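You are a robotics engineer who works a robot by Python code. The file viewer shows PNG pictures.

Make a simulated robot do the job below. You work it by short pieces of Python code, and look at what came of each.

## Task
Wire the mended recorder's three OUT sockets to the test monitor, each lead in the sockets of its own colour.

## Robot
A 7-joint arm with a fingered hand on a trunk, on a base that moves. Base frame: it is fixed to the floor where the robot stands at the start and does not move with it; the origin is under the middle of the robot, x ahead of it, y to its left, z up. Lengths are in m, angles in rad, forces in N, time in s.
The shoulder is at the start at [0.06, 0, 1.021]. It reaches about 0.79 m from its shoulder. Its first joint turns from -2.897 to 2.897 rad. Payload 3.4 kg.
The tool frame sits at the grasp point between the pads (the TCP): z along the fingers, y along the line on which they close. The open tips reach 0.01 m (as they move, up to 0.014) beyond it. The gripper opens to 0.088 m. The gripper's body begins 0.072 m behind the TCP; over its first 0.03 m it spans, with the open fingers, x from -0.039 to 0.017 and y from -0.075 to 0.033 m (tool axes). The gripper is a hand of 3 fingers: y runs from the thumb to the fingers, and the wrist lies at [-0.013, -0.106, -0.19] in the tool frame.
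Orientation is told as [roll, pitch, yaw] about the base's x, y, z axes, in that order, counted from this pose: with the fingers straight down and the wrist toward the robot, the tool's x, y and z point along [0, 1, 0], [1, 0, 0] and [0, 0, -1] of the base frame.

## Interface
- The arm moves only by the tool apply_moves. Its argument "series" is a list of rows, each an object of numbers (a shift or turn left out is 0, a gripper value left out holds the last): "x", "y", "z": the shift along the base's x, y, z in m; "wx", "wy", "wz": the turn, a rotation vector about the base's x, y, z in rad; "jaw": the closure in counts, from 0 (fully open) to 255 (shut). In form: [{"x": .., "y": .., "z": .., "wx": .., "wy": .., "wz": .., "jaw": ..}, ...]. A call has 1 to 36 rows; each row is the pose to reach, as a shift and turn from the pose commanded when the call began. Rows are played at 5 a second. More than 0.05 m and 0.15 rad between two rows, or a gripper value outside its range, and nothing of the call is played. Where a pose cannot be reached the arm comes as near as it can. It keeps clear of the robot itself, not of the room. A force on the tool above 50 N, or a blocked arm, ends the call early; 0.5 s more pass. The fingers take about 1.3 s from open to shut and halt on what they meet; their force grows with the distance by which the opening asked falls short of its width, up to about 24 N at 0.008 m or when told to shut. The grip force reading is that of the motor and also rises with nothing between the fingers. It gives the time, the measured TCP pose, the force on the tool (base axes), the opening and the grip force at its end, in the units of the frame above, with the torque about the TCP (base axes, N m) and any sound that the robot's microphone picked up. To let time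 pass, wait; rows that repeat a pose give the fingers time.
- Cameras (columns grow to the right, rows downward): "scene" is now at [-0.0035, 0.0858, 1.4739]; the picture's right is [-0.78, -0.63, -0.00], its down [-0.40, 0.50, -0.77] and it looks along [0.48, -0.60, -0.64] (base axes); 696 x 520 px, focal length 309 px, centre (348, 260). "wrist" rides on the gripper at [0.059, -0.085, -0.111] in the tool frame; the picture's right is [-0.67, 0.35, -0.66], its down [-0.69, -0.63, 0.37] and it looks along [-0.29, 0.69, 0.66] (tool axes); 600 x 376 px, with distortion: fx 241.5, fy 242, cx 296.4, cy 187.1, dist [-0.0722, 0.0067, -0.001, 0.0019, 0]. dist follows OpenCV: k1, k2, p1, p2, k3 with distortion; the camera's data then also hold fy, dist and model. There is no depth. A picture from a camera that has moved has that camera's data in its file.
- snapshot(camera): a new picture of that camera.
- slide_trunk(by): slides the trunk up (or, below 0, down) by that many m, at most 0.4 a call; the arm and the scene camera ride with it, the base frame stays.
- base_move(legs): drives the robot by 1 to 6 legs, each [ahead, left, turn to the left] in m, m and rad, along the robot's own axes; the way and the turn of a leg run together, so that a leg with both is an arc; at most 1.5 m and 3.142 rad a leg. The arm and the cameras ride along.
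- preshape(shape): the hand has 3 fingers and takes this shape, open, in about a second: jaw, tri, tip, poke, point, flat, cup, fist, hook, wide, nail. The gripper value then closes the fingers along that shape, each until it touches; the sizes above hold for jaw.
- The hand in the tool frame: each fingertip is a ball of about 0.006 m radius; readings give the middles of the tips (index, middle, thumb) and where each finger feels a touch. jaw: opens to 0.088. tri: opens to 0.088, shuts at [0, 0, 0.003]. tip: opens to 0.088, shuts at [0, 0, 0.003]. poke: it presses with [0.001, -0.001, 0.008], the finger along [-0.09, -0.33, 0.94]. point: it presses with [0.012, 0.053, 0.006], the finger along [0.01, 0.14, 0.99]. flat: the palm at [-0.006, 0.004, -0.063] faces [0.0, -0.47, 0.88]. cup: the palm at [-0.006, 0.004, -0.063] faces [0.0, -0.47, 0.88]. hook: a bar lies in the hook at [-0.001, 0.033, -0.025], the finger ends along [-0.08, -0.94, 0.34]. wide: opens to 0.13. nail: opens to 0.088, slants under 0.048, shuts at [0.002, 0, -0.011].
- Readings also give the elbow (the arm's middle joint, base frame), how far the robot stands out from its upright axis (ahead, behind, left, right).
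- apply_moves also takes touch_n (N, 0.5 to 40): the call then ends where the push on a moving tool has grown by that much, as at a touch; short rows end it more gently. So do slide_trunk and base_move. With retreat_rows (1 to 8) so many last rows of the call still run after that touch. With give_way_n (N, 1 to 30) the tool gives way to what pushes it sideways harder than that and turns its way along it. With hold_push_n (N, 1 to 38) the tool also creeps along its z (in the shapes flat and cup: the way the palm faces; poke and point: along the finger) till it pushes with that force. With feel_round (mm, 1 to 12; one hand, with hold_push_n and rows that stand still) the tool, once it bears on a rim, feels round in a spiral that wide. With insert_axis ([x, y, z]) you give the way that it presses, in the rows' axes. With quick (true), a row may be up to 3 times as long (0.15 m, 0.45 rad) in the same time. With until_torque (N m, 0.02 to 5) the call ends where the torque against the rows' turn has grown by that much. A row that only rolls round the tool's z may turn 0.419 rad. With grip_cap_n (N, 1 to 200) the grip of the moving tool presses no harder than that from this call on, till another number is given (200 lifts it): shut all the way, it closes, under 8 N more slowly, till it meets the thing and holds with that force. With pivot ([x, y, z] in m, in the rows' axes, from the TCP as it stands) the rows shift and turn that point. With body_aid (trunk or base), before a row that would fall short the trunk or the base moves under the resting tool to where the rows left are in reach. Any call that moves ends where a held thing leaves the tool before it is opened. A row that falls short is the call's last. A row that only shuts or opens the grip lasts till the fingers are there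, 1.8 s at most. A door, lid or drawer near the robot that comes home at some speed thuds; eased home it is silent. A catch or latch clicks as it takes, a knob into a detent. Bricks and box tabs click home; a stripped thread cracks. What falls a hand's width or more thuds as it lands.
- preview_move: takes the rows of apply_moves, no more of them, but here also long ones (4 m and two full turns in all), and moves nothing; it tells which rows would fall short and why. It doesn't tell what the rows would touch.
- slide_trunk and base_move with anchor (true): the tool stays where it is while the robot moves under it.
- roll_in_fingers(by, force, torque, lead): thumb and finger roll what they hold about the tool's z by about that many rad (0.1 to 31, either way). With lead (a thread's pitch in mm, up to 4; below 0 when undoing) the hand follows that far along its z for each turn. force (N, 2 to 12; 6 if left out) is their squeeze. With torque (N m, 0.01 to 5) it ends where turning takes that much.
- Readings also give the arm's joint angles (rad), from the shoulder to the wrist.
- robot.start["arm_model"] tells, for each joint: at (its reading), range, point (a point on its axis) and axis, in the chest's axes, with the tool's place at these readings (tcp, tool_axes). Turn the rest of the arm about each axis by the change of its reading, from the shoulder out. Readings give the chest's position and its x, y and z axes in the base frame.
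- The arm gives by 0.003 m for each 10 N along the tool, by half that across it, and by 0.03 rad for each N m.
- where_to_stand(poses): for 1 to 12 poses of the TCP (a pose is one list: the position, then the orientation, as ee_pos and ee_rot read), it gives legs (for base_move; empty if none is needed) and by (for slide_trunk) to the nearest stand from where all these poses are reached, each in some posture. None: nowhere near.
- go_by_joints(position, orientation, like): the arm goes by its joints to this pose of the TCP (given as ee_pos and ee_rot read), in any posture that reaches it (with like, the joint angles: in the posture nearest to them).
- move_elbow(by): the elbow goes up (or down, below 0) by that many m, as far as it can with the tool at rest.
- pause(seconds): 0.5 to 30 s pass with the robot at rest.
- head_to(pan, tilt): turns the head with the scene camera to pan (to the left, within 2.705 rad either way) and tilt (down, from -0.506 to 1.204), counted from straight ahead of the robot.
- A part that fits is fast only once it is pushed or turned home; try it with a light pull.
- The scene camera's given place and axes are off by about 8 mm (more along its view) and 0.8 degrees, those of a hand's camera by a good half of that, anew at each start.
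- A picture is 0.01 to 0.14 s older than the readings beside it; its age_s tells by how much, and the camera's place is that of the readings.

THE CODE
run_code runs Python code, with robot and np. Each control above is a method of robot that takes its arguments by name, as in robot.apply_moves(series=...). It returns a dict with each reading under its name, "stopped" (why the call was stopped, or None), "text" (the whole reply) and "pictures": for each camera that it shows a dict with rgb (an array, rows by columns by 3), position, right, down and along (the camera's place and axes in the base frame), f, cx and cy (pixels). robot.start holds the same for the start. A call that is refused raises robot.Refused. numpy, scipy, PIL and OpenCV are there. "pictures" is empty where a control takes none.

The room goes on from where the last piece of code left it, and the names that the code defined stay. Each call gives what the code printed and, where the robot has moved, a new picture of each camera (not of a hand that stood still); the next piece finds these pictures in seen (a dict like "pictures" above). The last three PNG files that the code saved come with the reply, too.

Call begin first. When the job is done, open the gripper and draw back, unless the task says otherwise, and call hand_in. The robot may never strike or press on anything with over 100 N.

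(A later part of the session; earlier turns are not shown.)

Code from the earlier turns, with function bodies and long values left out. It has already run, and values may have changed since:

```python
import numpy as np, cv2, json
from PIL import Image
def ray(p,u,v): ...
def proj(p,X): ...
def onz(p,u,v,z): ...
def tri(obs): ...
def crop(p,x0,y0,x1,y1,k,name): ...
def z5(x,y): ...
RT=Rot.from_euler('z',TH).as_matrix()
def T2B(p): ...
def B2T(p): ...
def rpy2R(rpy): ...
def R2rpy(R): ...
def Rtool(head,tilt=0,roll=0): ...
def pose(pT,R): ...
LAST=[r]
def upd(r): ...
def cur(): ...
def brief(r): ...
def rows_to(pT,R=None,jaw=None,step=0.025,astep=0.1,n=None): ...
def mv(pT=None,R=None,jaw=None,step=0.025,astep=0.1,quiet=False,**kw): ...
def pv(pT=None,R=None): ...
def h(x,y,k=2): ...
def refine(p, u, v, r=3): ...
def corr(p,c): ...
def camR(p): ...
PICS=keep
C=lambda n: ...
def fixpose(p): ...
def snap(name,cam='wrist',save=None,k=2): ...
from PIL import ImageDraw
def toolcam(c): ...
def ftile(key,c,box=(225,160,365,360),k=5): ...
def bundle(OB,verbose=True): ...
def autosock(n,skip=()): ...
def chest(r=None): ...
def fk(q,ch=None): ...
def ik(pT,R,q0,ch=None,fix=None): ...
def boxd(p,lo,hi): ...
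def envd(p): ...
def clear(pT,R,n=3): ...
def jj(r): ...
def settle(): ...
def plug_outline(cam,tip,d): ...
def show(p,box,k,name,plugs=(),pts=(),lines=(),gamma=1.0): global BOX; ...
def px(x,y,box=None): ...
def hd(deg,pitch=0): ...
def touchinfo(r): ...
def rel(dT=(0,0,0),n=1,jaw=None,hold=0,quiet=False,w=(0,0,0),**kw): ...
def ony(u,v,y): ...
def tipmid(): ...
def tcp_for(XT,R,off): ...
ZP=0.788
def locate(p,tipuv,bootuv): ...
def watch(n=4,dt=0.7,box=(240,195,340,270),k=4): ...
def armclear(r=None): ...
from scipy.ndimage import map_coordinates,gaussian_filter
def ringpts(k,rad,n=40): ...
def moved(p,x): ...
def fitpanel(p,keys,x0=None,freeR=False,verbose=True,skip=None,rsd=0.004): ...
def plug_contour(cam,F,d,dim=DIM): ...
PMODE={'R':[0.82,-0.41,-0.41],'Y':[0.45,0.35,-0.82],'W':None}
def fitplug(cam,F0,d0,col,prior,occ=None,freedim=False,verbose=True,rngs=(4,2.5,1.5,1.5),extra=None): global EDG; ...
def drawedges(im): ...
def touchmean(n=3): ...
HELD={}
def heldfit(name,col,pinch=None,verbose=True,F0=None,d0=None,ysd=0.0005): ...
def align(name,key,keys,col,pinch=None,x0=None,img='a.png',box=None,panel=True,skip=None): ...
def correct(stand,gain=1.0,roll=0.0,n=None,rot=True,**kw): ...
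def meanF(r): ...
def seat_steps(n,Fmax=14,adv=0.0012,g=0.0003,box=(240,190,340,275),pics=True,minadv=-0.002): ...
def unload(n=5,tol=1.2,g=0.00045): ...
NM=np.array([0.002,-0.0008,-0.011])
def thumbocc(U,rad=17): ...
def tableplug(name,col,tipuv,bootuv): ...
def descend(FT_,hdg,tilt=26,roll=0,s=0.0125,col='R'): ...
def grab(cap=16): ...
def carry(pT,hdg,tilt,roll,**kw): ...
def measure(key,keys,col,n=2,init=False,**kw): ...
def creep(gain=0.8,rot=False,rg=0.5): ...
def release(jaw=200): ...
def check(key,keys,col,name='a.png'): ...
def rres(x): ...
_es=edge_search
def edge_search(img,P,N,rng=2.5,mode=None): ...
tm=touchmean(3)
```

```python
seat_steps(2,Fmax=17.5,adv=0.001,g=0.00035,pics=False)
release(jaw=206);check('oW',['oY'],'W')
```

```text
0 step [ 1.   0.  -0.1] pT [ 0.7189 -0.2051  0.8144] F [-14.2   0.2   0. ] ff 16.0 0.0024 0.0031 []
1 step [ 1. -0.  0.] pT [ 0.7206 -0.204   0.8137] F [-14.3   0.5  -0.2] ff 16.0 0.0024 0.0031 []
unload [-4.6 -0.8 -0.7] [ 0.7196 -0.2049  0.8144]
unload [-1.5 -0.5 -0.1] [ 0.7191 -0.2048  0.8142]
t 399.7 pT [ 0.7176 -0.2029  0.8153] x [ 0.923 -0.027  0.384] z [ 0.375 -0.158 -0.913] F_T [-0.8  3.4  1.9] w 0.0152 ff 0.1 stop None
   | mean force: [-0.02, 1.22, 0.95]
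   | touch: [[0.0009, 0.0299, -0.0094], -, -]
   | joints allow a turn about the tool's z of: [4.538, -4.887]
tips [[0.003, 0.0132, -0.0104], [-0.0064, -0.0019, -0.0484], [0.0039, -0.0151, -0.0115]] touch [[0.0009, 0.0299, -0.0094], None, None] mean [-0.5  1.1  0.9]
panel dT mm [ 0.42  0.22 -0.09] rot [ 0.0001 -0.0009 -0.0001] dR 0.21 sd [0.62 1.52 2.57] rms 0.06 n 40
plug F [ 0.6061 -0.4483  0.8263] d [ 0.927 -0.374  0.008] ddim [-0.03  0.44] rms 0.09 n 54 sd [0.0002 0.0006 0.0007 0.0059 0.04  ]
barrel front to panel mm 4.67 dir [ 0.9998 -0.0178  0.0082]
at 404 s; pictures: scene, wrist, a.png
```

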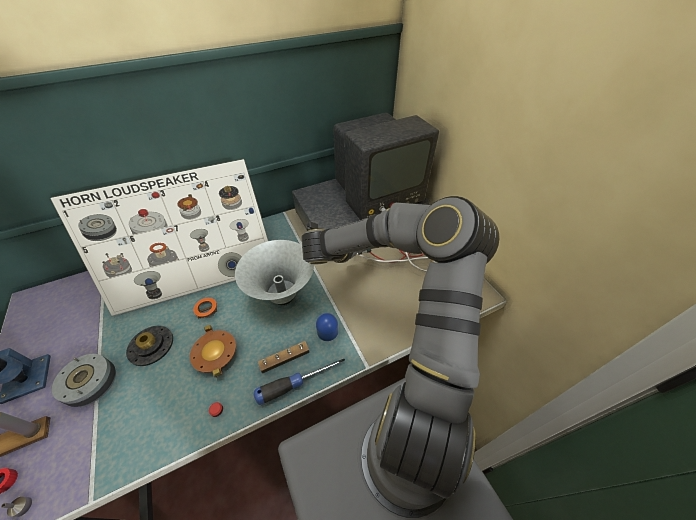

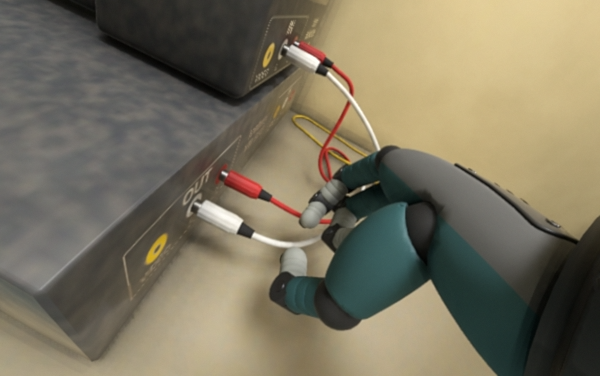

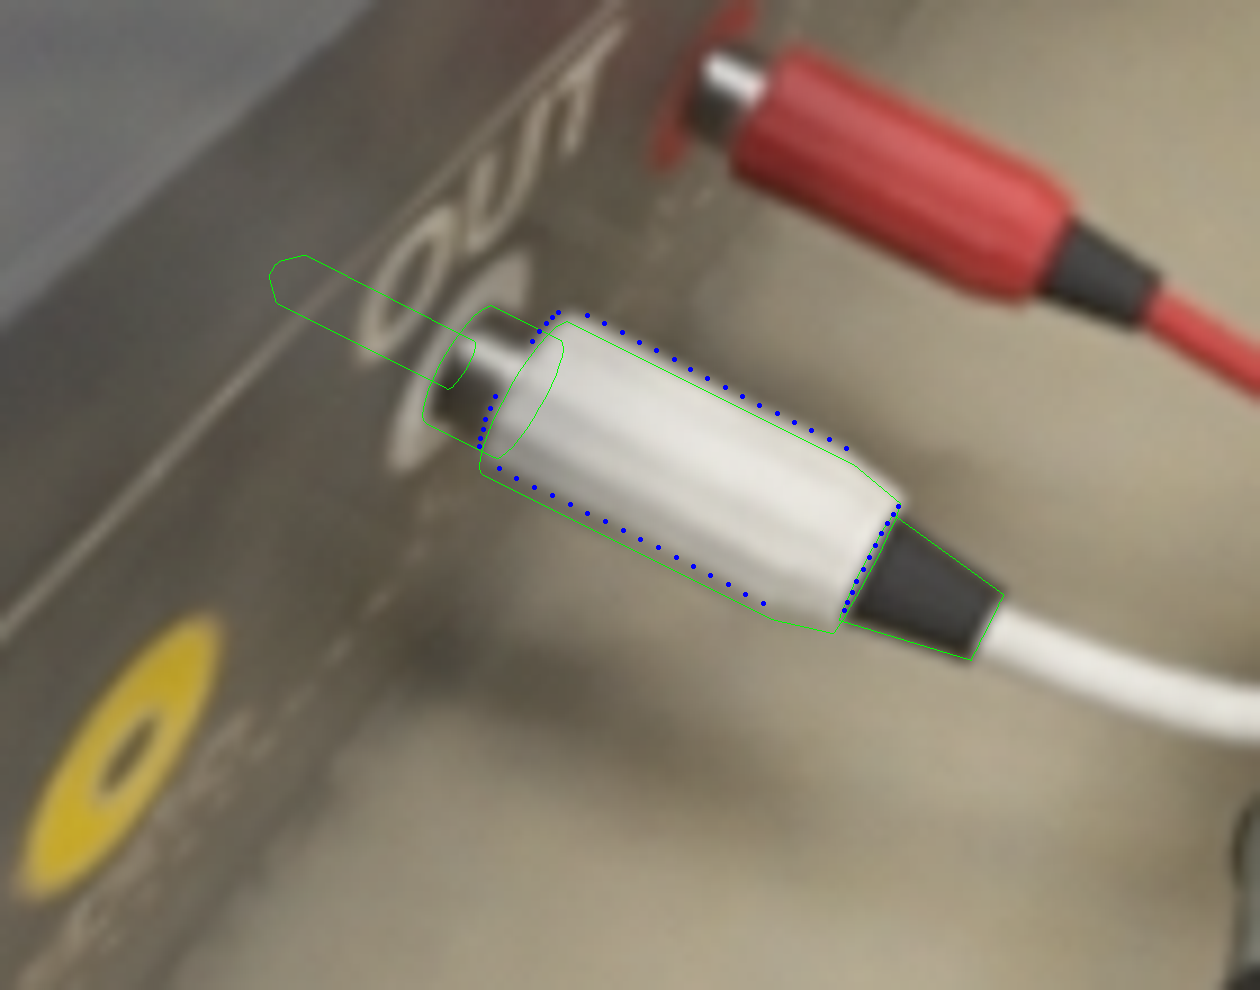

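```python
r=mv([0.64,-0.21,0.89],Rtool(0,22,-5),step=0.015);jj(r)
r=mv([0.55,-0.27,0.92],Rtool(10,15,-5));jj(r)
r=mv([0.52,-0.36,0.90],Rtool(10,10,-5));jj(r);print(armclear());settle();snap('y1',save='a.png')
r=mv([0.50,-0.26,0.95],Rtool(0,20,0));jj(r);settle();snap('y2',save='b.png')
def ortho(p,name,a0=0.36,a1=0.76,l0=-0.05,l1=-0.52,z=0.785,res=0.0004):
    A,L=np.meshgrid(np.arange(a1,a0,-res),np.arange(l0,l1,-res),indexing='ij')
    X=np.stack([A,L,np.full_like(A,z)],-1).reshape(-1,3)@RT.T
    U=proj(p,X).reshape(A.shape+(2,)).astype(np.float32)
    U[((X-p['position'])@p['along']<0.02).reshape(A.shape)]=-10
    im=Image.fromarray(cv2.remap(p['rgb'],U[...,0],U[...,1],cv2.INTER_CUBIC));d=ImageDraw.Draw(im)
    for a in np.arange(0.4,0.76,0.05): y=(a1-a)/res;d.line([0,y,12,y],fill='blue');d.text((14,y-5),f'{a:.2f}',fill='blue')
    for l in np.arange(-0.1,-0.52,-0.05): x=(l0-l)/res;d.line([x,0,x,12],fill='cyan');d.text((x-12,14),f'{l:.2f}',fill='cyan')
    im.save(name)
ortho(C('y2'),'c.png')
```

```text
t 405.0 pT [ 0.6408 -0.21    0.8894] x [0.927 0.036 0.373] z [ 0.375 -0.088 -0.923] F_T [-0.2  0.2  0.5] w 0.0168 ff 0.0 stop None
   | joints allow a turn about the tool's z of: [4.887, -4.887]
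[1.1, 0.721, 1.176, 2.037, 1.429, -1.236, -0.524] [ 0.311 -0.2    1.208]
t 406.4 pT [ 0.5493 -0.2683  0.9206] x [0.947 0.193 0.257] z [ 0.268 -0.034 -0.963] F_T [ 0.3  0.3 -0.2] w 0.0168 ff 0.2 stop None
   | joints allow a turn about the tool's z of: [5.236, -4.538]
[1.845, 0.478, 1.585, 2.3, 1.559, -0.906, -0.927] [ 0.2   -0.176  1.248]
t 407.8 pT [ 0.5202 -0.3623  0.9002] x [0.968 0.182 0.172] z [ 0.184 -0.051 -0.982] F_T [ 0.4 -0.2 -0.7] w 0.0168 ff 0.1 stop None
   | joints allow a turn about the tool's z of: [5.411, -0.698]
[1.855, 0.583, 1.346, 2.175, 1.468, -0.833, -1.154] [ 0.19  -0.204  1.234]
((0.191, 'wall'), [(0.1005, 4, 'wall')])
t 409.8 pT [ 0.4998 -0.2599  0.9503] x [ 0.939 -0.     0.345] z [ 0.345 -0.003 -0.939] F_T [ 0.1 -0.4 -0.2] w 0.0168 ff 0.1 stop None
   | joints allow a turn about the tool's z of: [4.363, -0.349]
[2.302, 0.576, 2.037, 2.431, 1.71, -1.005, -0.89] [ 0.139 -0.164  1.246]
at 410 s; pictures: scene, wrist, a.png, b.png, c.png
```

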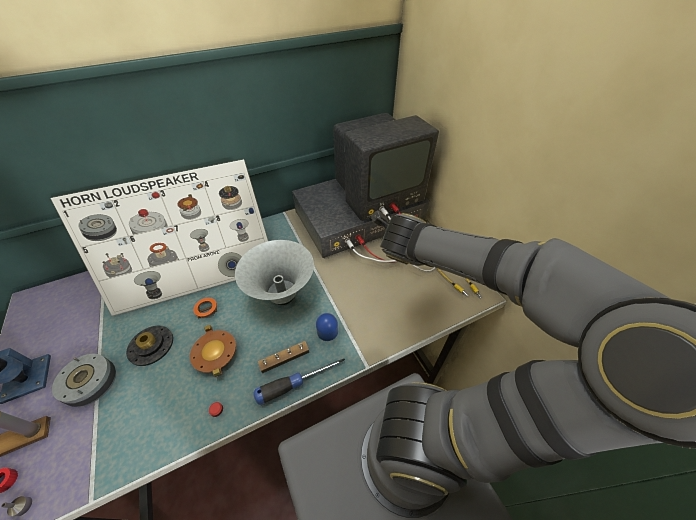

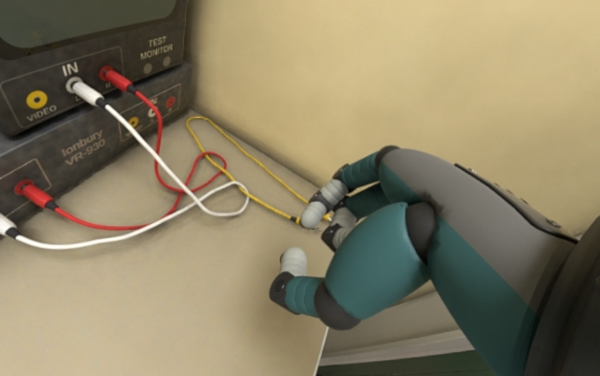

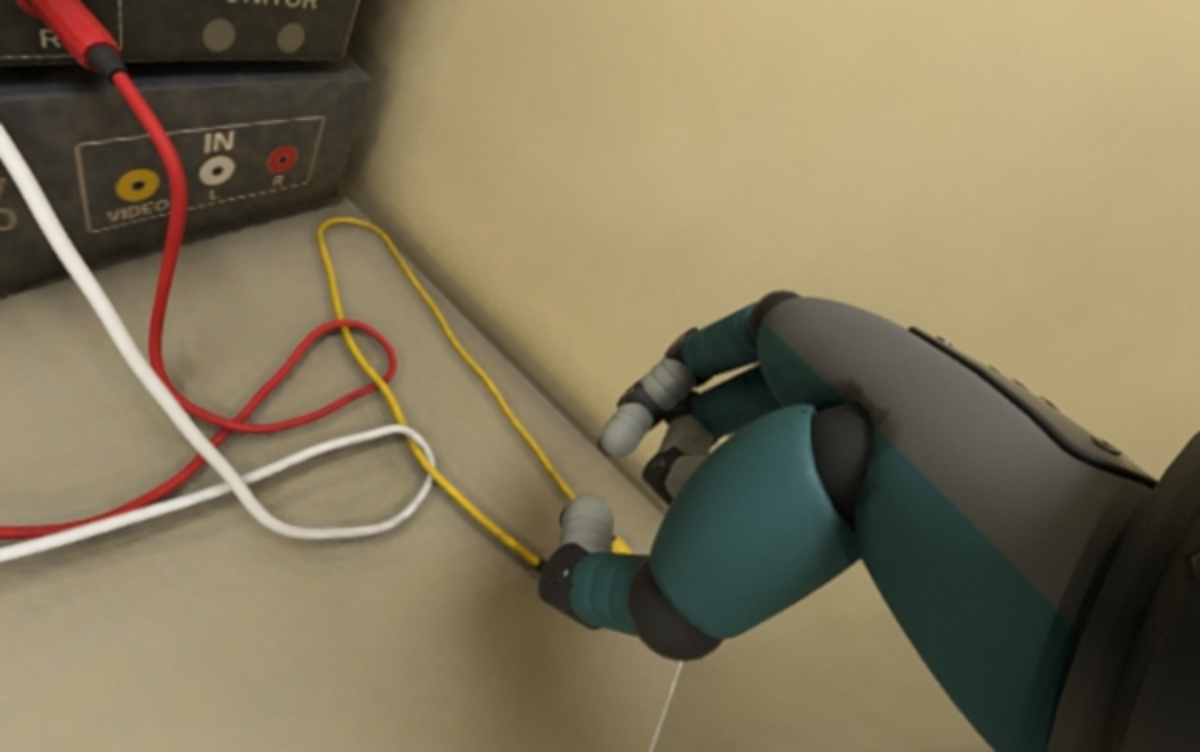

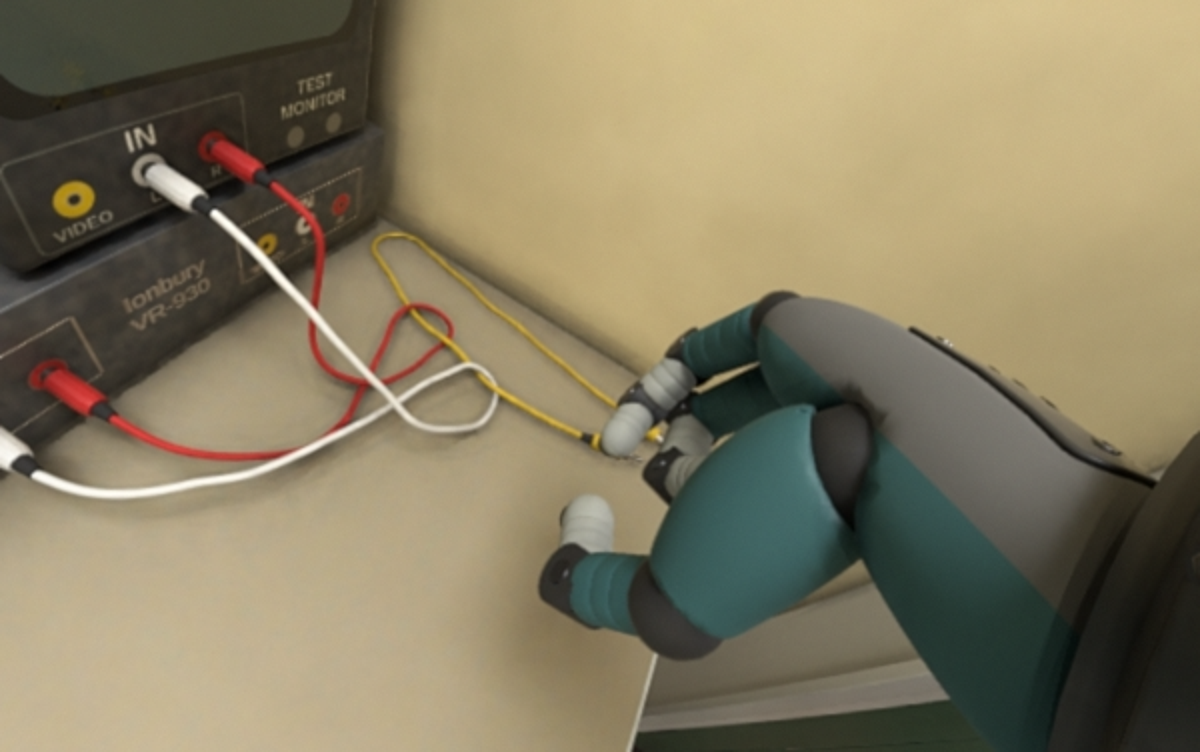

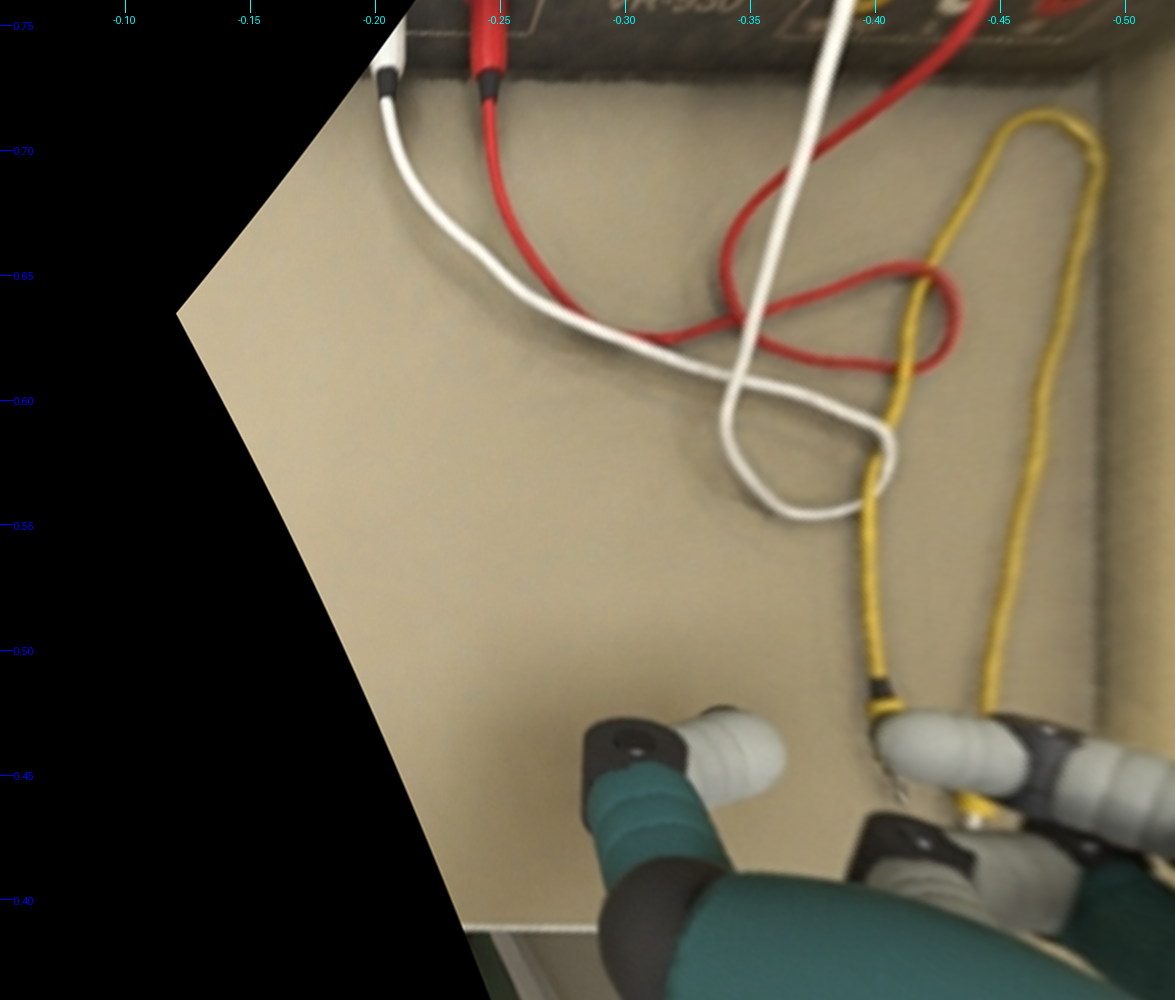

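```python
for nm,pT,R in [('y1 rev',[0.465,-0.405,0.78],Rtool(12,8,0)),('put-45',[0.49,-0.24,0.78],Rtool(-45,8,0)),('put-70',[0.49,-0.24,0.78],Rtool(-70,8,0)),('regrip135',[0.49,-0.24,0.78],Rtool(135,26,0)),('regrip115',[0.49,-0.24,0.78],Rtool(115,26,0))]:
    print(nm,clear(pT,R,3)[1:])
    for fx in (-0.5,0.3,1.0):
        best=None
        for q0 in ([0.6,0.4,fx,2,1.4,-0.8,-0.5],[0.6,0.4,fx,2,1.4,0.8,-1.8],[1.3,0.6,fx,2,0,0.5,-1]):
            q,e=ik(pT,R,np.array(q0),None,fx)
            if e<0.05: print('   ',q.round(2),B2T(fk(q)[2][3]).round(2));break
r=upd(robot.move_elbow(by=0.04));jj(r)
pv([0.47,-0.39,0.83],Rtool(12,8,0))
```

```text
y1 rev [(0.0104, 10, 'table'), (0.0309, 9, 'table')]
    [ 0.43  0.59 -0.5   2.15 -0.15 -0.16  0.79] [ 0.35 -0.14  1.22]
    [ 1.18  0.55  0.3   2.15  0.96 -0.34 -0.59] [ 0.27 -0.2   1.23]
    [ 1.82  0.88  1.    2.15  1.04 -0.73 -1.07] [ 0.18 -0.26  1.17]
put-45 [(0.0104, 10, 'table'), (0.0309, 9, 'table')]
    [-0.21  0.63 -0.5   2.08  2.68 -0.8  -0.61] [ 0.38 -0.03  1.21]
    [ 0.53  0.59  0.3   2.07  2.19 -1.04 -0.27] [ 0.35 -0.13  1.22]
    [ 1.15  0.92  1.    2.07  1.77 -1.46 -0.08] [ 0.32 -0.24  1.16]
put-70 [(0.0104, 10, 'table'), (0.0309, 9, 'table')]
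    [-0.13  0.74 -0.5   1.87 -0.18  1.05  2.63] [ 0.4  -0.04  1.19]
    [ 0.56  0.7   0.3   1.87  2.44 -1.22 -0.12] [ 0.37 -0.14  1.2 ]
    [ 1.12  1.03  1.    1.87  1.97 -1.59  0.15] [ 0.33 -0.25  1.14]
regrip135 [(0.0097, 10, 'table'), (0.0232, 9, 'table')]
    [ 0.47  0.92 -0.5   1.64  0.99  1.44 -2.08] [ 0.39 -0.17  1.15]
    [ 1.1   0.86  0.3   1.64  0.43  1.16 -1.76] [ 0.31 -0.24  1.16]
    [ 1.6   1.2   1.    1.64 -0.3   1.14 -1.25] [ 0.22 -0.3   1.1 ]
regrip115 [(0.0097, 10, 'table'), (0.0232, 9, 'table')]
    [ 0.51  0.82 -0.5   1.84  1.16  1.29 -2.  ] [ 0.38 -0.17  1.18]
    [ 1.2   0.77  0.3   1.84  0.64  0.96 -1.71] [ 0.28 -0.24  1.18]
    [ 1.75  1.12  1.    1.84 -0.21  0.85 -1.11] [ 0.18 -0.29  1.12]
[2.674, 0.339, 2.321, 2.431, 1.909, -0.763, -0.97] [ 0.153 -0.103  1.276]
every row is in reach
fingertips at the last pose, as now bent (base frame): [[0.298, -0.547, 0.84], [0.288, -0.528, 0.869], [0.303, -0.518, 0.841]]
at 411 s; pictures: scene, wrist
```

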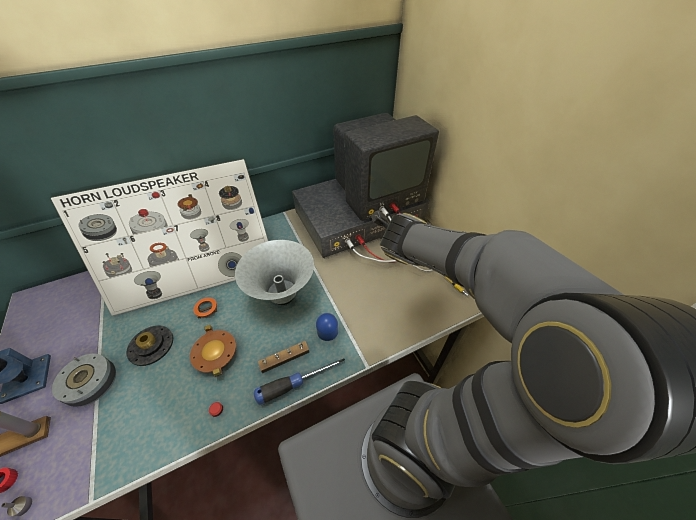

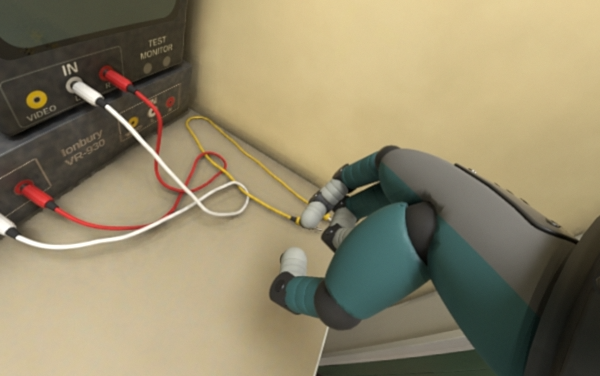

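```python
r=mv([0.47,-0.395,0.835],Rtool(10,10,0),step=0.02);jj(r)
r=upd(robot.move_elbow(by=0.06));jj(r);print(armclear())
settle();snap('g1');show(C('g1'),(200,170,380,330),7,'a.png')
```

```text
t 414.1 pT [ 0.4699 -0.3952  0.8344] x [0.971 0.167 0.172] z [ 0.17   0.027 -0.985] F_T [-0.1  0.2 -0.2] w 0.0168 ff 0.0 stop None
   | joints allow a turn about the tool's z of: [5.585, -4.014]
[1.778, 0.564, 0.986, 2.201, 1.321, -0.559, -1.075] [ 0.195 -0.208  1.229]
[1.171, 0.351, 0.318, 2.199, 1.384, -0.272, -0.918] [ 0.258 -0.159  1.252]
((0.143, 'wall'), [(0.0605, 11, 'table')])
at 416 s; pictures: scene, wrist, a.png
```

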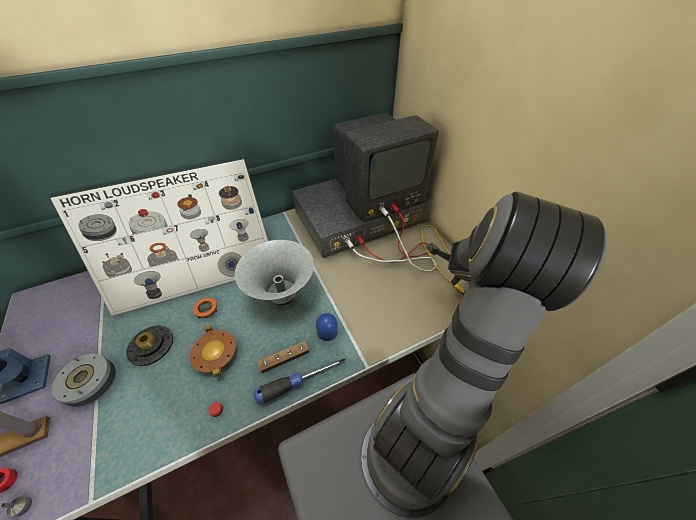

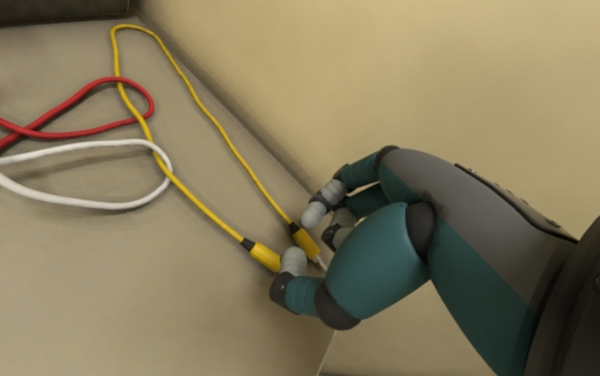

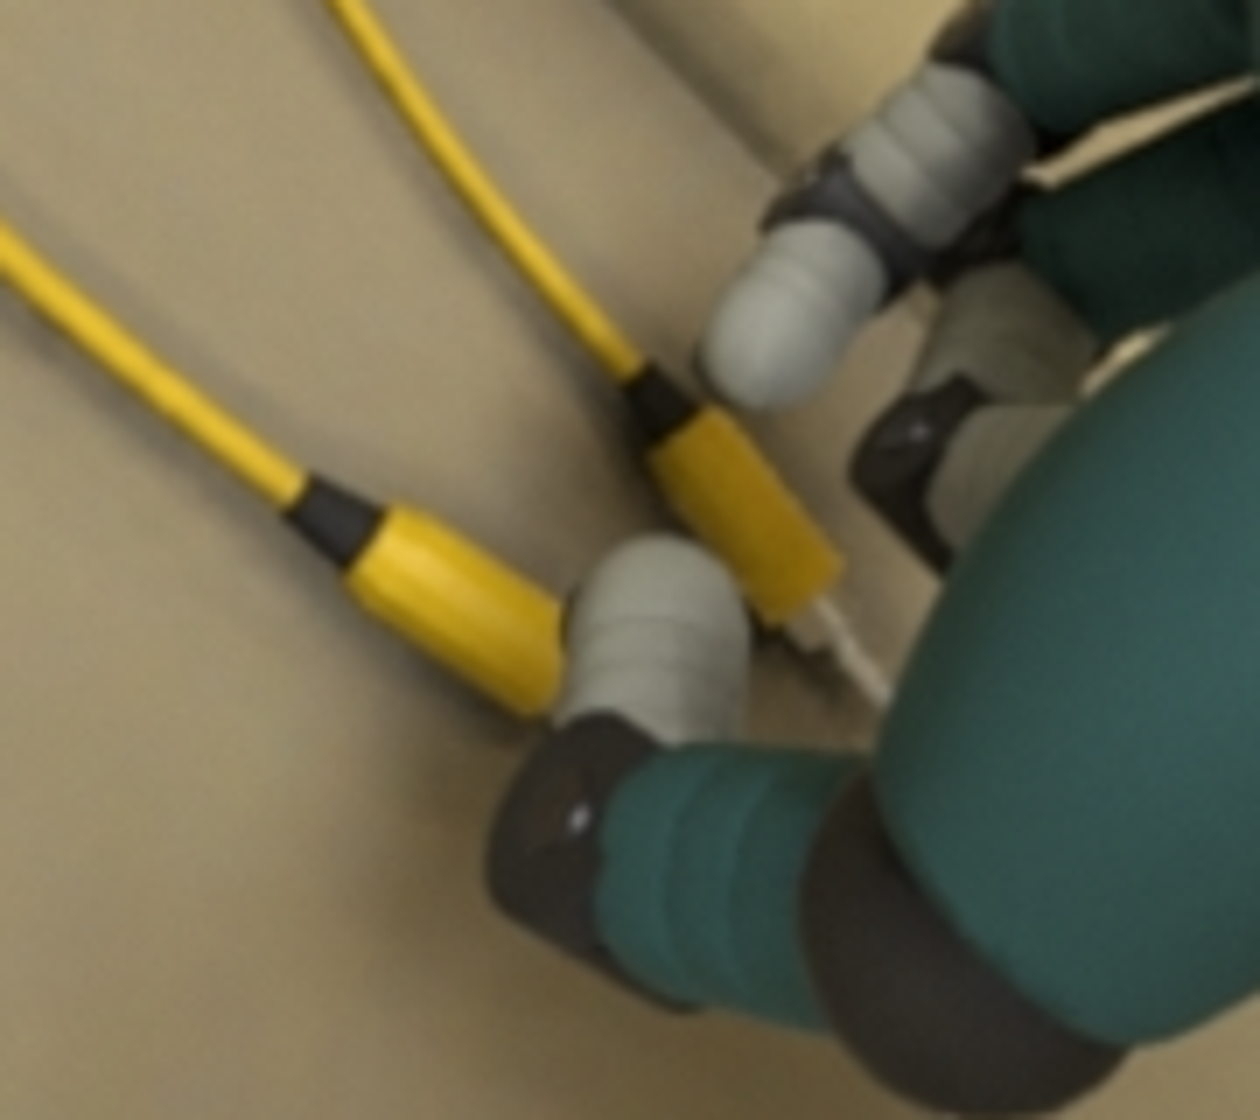

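```python
def rearplug(name,bootuv,frontuv,col='Y'):
    p=C(name);b=onz(p,*bootuv,ZP);f=onz(p,*frontuv,ZP);d=(f-b)/np.linalg.norm(f-b)
    F,d=fitplug(p,b+d*0.0345,d,col,lambda F,d:[(F[2]-ZP)/0.0001,d[2]/0.003],occ=thumbocc)
    dT=B2T(d);hdg=np.degrees(np.arctan2(dT[1],dT[0]))%360;print('front',B2T(F),'heading',hdg)
    return B2T(F),hdg,drawedges(show(p,(200,170,380,330),7,None,plugs=[(F+d*0.0188,d)]))
F2,h2,_=rearplug('g1',px(634,374),px(808,600))
F1,h1,im=rearplug('g1',px(296,496),px(550,660));im.save('b.png')
def descend_rev(FT_,hdg,tilt=8,roll=0,s=0.0125):
    Rg=Rtool(hdg-180,tilt,roll);g=FT_-B2T(hd(hdg))*s
    r=mv(tcp_for(g+[0,0,0.022],Rg,NM),Rg,step=0.008,astep=0.07,touch_n=2.5,quiet=True);jj(r)
    if not r['stopped']: r=mv(tcp_for(g+[0,0,0.009],Rg,NM),Rg,step=0.005,touch_n=2.5,quiet=True)
    if not r['stopped']: r=rel((0,0,-0.013),n=9,touch_n=1.8)
    settle();snap('g2');p0,R_=cur();print('pinch',B2T(p0+R_@NM),'target',g)
    show(C('g2'),(230,180,350,300),8,'a.png')
r=rel(jaw=204,hold=2,quiet=True)
descend_rev(F1,h1)
```

```text
plug F [ 0.252  -0.5646  0.788 ] d [-0.858  0.514  0.   ] ddim [-0.02 -0.01] rms 0.06 n 44 sd [0.0002 0.0002 0.0001 0.0117 0.0094]
front [ 0.4374 -0.437   0.788 ] heading 170.01409172420338
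plug F [ 0.282  -0.5428  0.788 ] d [-0.984  0.179  0.   ] ddim [-0.12  0.06] rms 0.06 n 43 sd [0.0001 0.0001 0.0001 0.0082 0.0064]
front [ 0.4576 -0.4059  0.788 ] heading 190.66696103406156
[1.183, 0.487, 0.325, 2.154, 1.159, -0.328, -0.756] [ 0.264 -0.185  1.235]
t 421.8 pT [ 0.4696 -0.4062  0.7779] x [0.974 0.185 0.133] z [ 0.13   0.024 -0.991] F_T [0.9 0.  1.1] w 0.017 ff 0.0 stop stopped in row 8: the force on the tool changed by as much as was asked; the commanded pose now lies on the row's line, as far along as the tool got
   | touch: [-, -, [-0.0007, -0.0114, -0.0051]]
   | joints allow a turn about the tool's z of: [5.585, -4.014]
   | stopped in row 8: the force on the tool changed by as much as was asked; the commanded pose now lies on the row's line, as far along as the tool got
tips [[0.0014, 0.0136, -0.0101], [-0.0066, -0.0035, -0.0396], [0.0021, -0.0166, -0.0111]] touch [None, None, [-0.0007, -0.0114, -0.0051]] mean None
pinch [ 0.47   -0.4054  0.7891] target [ 0.4698 -0.4036  0.788 ]
at 422 s; pictures: scene, wrist, b.png, a.png
```

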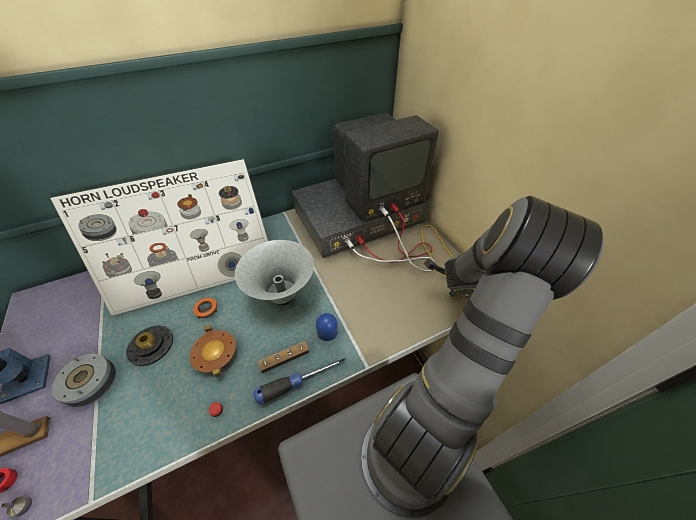

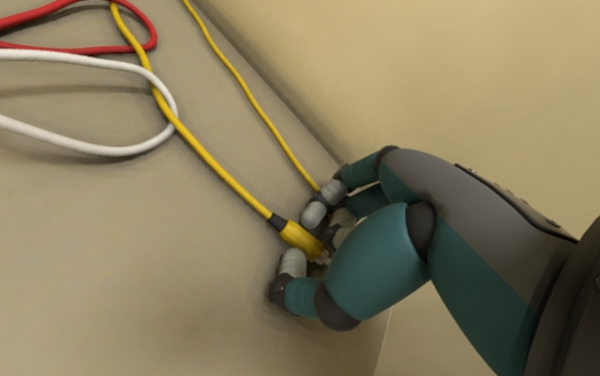

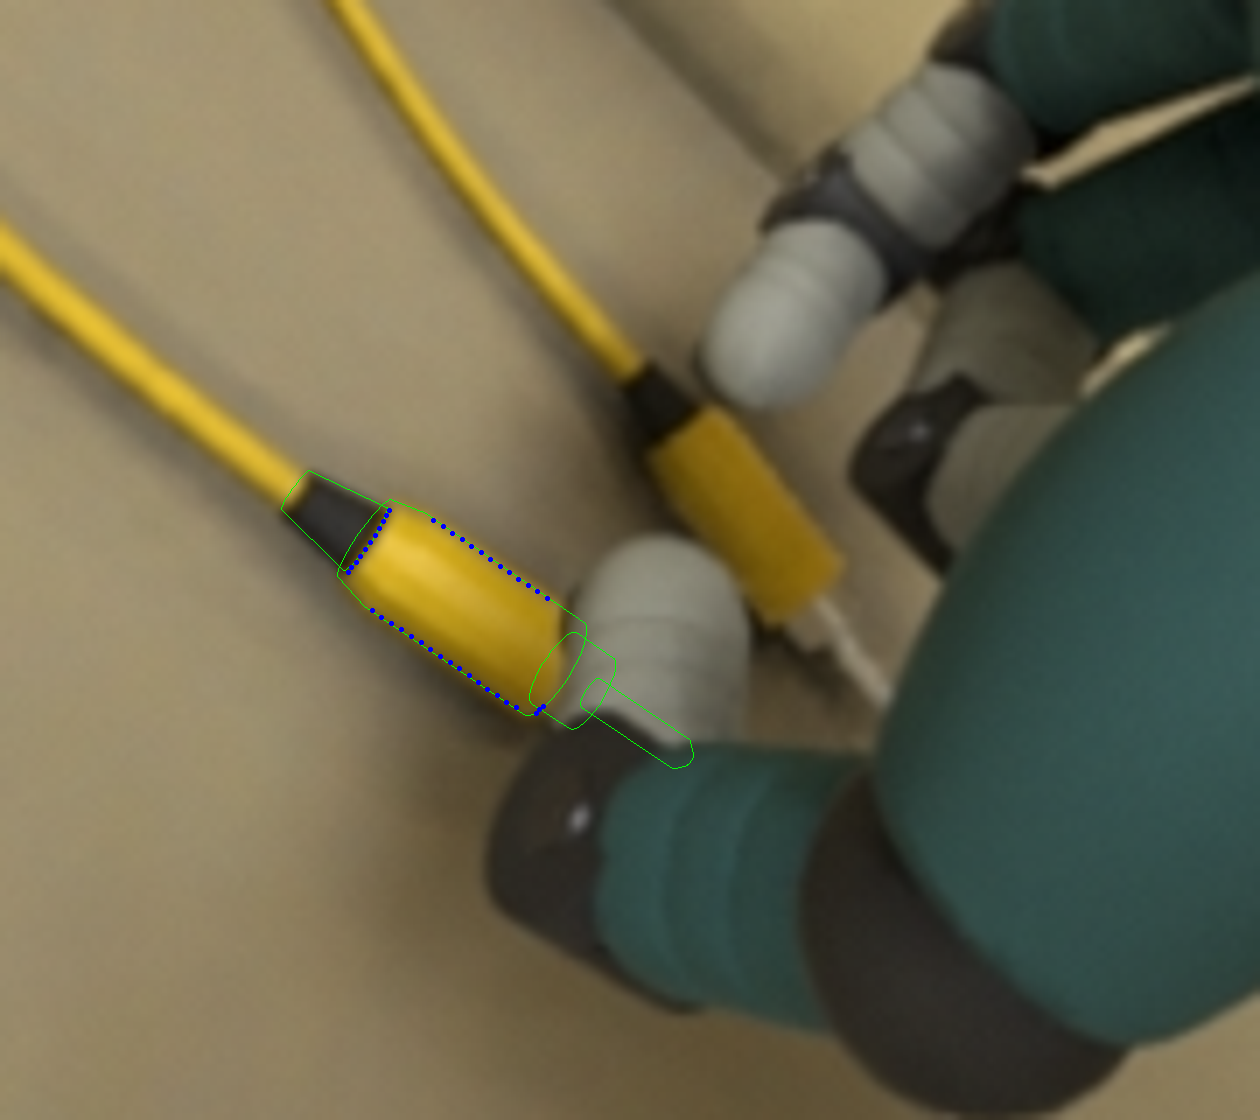

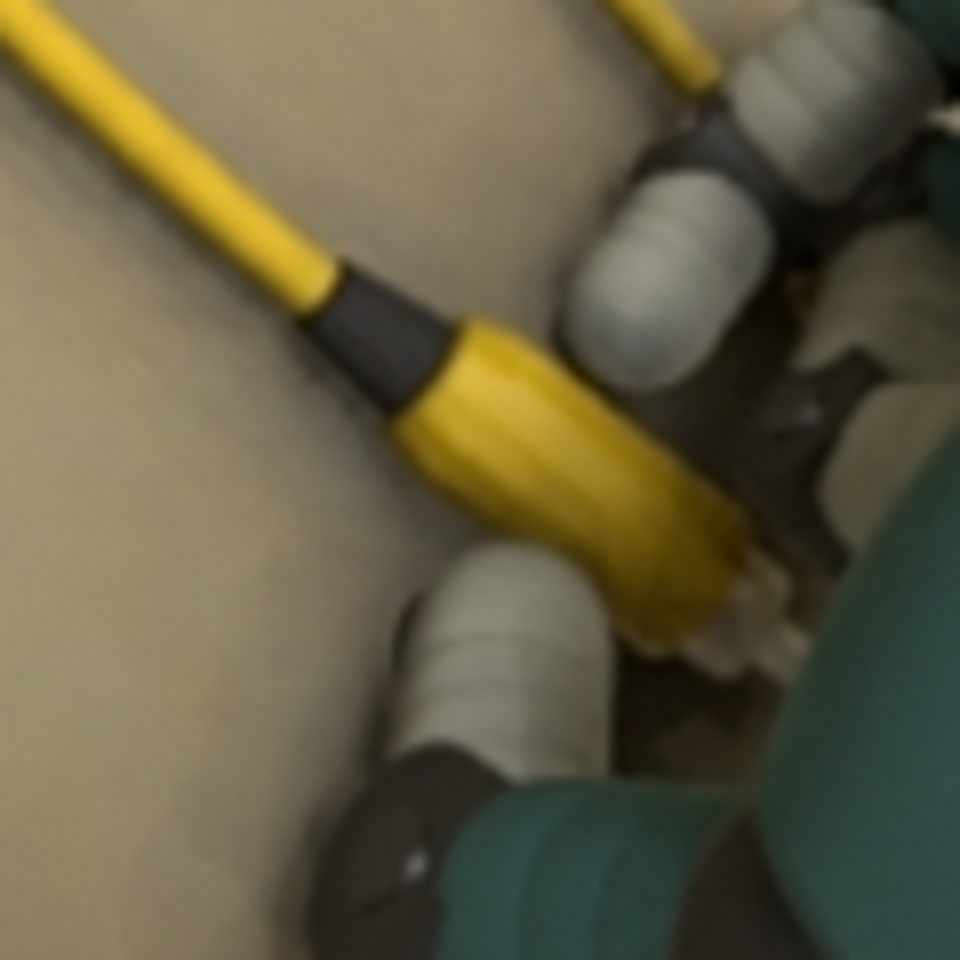

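```python
r=grab()
carry([0.455,-0.385,0.81],0,8,0,touch_n=3)
carry([0.45,-0.33,0.81],-28,8,0,touch_n=3);Image.fromarray(PICS['t']['rgb']).save('a.png')
carry([0.465,-0.26,0.808],-62,8,0,touch_n=3)
```

```text
t 424.4 pT [ 0.4696 -0.4062  0.7777] x [0.974 0.185 0.133] z [ 0.13   0.024 -0.991] F_T [-0.1  0.1 -0.5] w 0.0065 ff 16.1 stop None
   | mean force: [-0.09, 0.28, 0.16]
   | touch: [[0.0034, 0.0039, -0.0103], -, [0.0022, -0.0071, -0.0122]]
   | joints allow a turn about the tool's z of: [5.585, -4.014]
tips [[0.0032, 0.0064, -0.0112], [-0.0069, -0.0034, -0.0482], [0.0017, -0.0111, -0.0129]] touch [[0.0034, 0.0039, -0.0103], None, [0.0022, -0.0071, -0.0122]] mean [-0.2  0.2  0.2]
t 425.9 pT [ 0.4692 -0.4047  0.7894] x [0.974 0.185 0.135] z [ 0.133  0.021 -0.991] F_T [-0.2  0.2 -0.6] w 0.0065 ff 15.5 stop None
   | touch: [[0.0032, 0.0046, -0.0103], -, [0.0033, -0.0076, -0.0121]]
   | joints allow a turn about the tool's z of: [5.585, -4.014]
tips [[0.0032, 0.0064, -0.0112], [-0.0072, -0.0025, -0.0491], [0.0032, -0.011, -0.0129]] touch [[0.0032, 0.0046, -0.0103], None, [0.0033, -0.0076, -0.0121]] mean None
at [ 0.454 -0.387  0.799] F [ 1.4 -0.3  0.7] w 0.0065 ff 16.6 [1.121, 0.447, 0.321, 2.227, 1.311, -0.459, -0.684] [ 0.27 -0.18  1.24] ((0.146, 'table'), [(0.0246, 11, 'table')])
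at [ 0.45  -0.329  0.8  ] F [ 0.7  0.9 -0.5] w 0.0065 ff 15.8 [0.958, 0.452, 0.414, 2.236, 1.801, -0.826, -0.51] [ 0.29 -0.16  1.24] ((0.148, 'table'), [(0.0261, 11, 'table')])
at [ 0.465 -0.26   0.796] F [-0.6 -0.1  0.1] w 0.0061 ff 15.9 [0.785, 0.604, 0.483, 2.021, 2.257, -1.203, -0.162] [ 0.33 -0.16  1.22] ((0.102, 'horn'), [(0.0223, 11, 'table')])
at 434 s; pictures: scene, wrist, a.png
```

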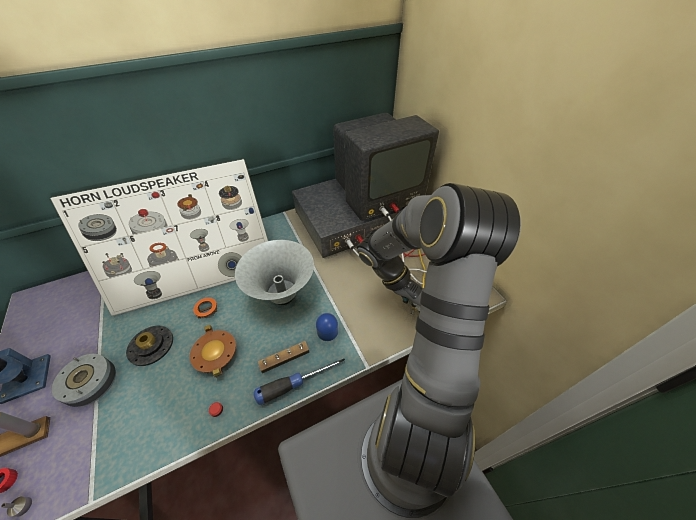

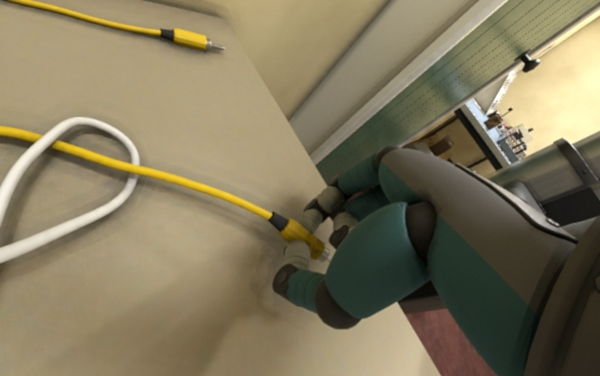

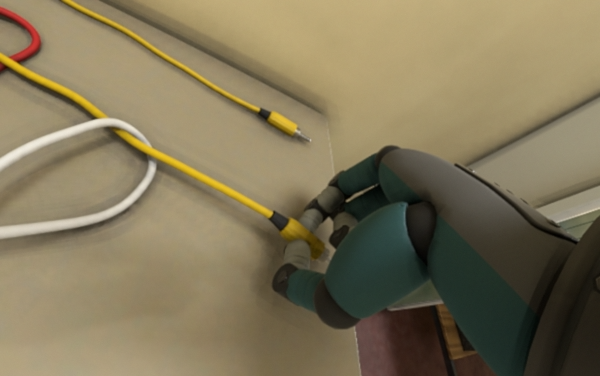

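```python
def putdown():
    r=rel((0,0,-0.018),n=10,touch_n=1.8)
    r=rel(jaw=196,hold=3)
    snap('t');im=show(C('t'),(200,170,380,330),4,None)
    r=rel((0,0,0.03),n=4,quiet=True);return im
carry([0.475,-0.245,0.80],-68,8,0,touch_n=3)
putdown().save('b.png')
p0=B2T(cur()[0])
r=mv(p0+[0,0.01,0.05],Rtool(-30,10,0));jj(r)
r=mv(p0+[0.01,0.02,0.06],Rtool(40,15,0));jj(r);print(armclear())
Rg=Rtool(105,22,0);r=mv(tcp_for([0.478,-0.255,0.845],Rg,NM),Rg);jj(r);print(armclear());settle();snap('g1')
show(C('g1'),(200,180,350,320),7,'a.png')
```

```text
at [ 0.473 -0.246  0.788] F [0.3 0.8 0.1] w 0.0061 ff 16.0 [0.778, 0.675, 0.517, 1.95, 2.309, -1.262, -0.075] [ 0.35 -0.17  1.2 ] ((0.089, 'horn'), [(0.0147, 11, 'table')])
t 437.4 pT [ 0.4729 -0.2451  0.7754] x [ 0.362 -0.922  0.137] z [ 0.057 -0.124 -0.991] F_T [ 0.2 -0.6  1.4] w 0.0065 ff 15.9 stop stopped in row 9: the force on the tool changed by as much as was asked; the commanded pose now lies on the row's line, as far along as the tool got
   | touch: [[0.0025, 0.0043, -0.0109], -, [0.0022, -0.0068, -0.0123]]
   | joints allow a turn about the tool's z of: [3.665, -1.571]
   | stopped in row 9: the force on the tool changed by as much as was asked; the commanded pose now lies on the row's line, as far along as the tool got
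tips [[0.0032, 0.0064, -0.0112], [-0.0072, -0.0025, -0.0491], [0.0023, -0.0114, -0.0121]] touch [[0.0025, 0.0043, -0.0109], None, [0.0022, -0.0068, -0.0123]] mean None
t 439.6 pT [ 0.4722 -0.2449  0.777 ] x [ 0.364 -0.922  0.136] z [ 0.054 -0.124 -0.991] F_T [0.3 0.6 1.9] w 0.0196 ff 0.0 stop None
   | mean force: [0.15, -0.19, 1.28]
   | touch: [[0.001, 0.0142, -0.0041], -, [-0.0012, -0.0105, -0.005]]
   | joints allow a turn about the tool's z of: [3.665, -1.571]
tips [[0.0023, 0.0153, -0.0108], [-0.0062, -0.0026, -0.0403], [0.0018, -0.0159, -0.0124]] touch [[0.001, 0.0142, -0.0041], None, [-0.0012, -0.0105, -0.005]] mean [ 0.2 -0.1  1.3]
t 443.0 pT [ 0.4729 -0.2358  0.8559] x [ 0.855 -0.488  0.173] z [ 0.146 -0.094 -0.985] F_T [ 0.2 -0.2 -0.2] w 0.0216 ff 0.0 stop None
   | joints allow a turn about the tool's z of: [4.014, -0.524]
[0.85, 0.234, 0.639, 2.314, 2.124, -1.018, -0.483] [ 0.274 -0.101  1.264]
t 444.9 pT [ 0.4804 -0.2302  0.862 ] x [0.972 0.104 0.211] z [ 0.209  0.038 -0.977] F_T [ 0.2  0.7 -0.1] w 0.0216 ff 0.1 stop None
   | out of reach, approached as far as the arm can: row 8 (row 8: joint 4 at its end (1 is at the shoulder); short by 0.002 m and 0.122 rad)
   | joints allow a turn about the tool's z of: [4.887, 0.0]
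[0.941, -0.038, 0.576, 2.562, 1.829, -0.459, -0.798] [ 0.227 -0.056  1.283]
((0.166, 'blue'), [(0.0885, 11, 'table')])
t 445.6 pT [ 0.4828 -0.2325  0.8607] x [0.963 0.17  0.21 ] z [ 0.202  0.065 -0.977] F_T [-0.7  0.3  0.2] w 0.0216 ff 0.0 stop None
   | out of reach, approached as far as the arm can: row 2 (row 2: joint 4 at its end (1 is at the shoulder); short by 0.004 m and 0.122 rad)
   | joints allow a turn about the tool's z of: [5.061, 0.0]
[0.956, -0.037, 0.553, 2.56, 1.787, -0.394, -0.846] [ 0.226 -0.057  1.283]
((0.17, 'blue'), [(0.0877, 11, 'table')])
at 446 s; pictures: scene, wrist, b.png, a.png
```

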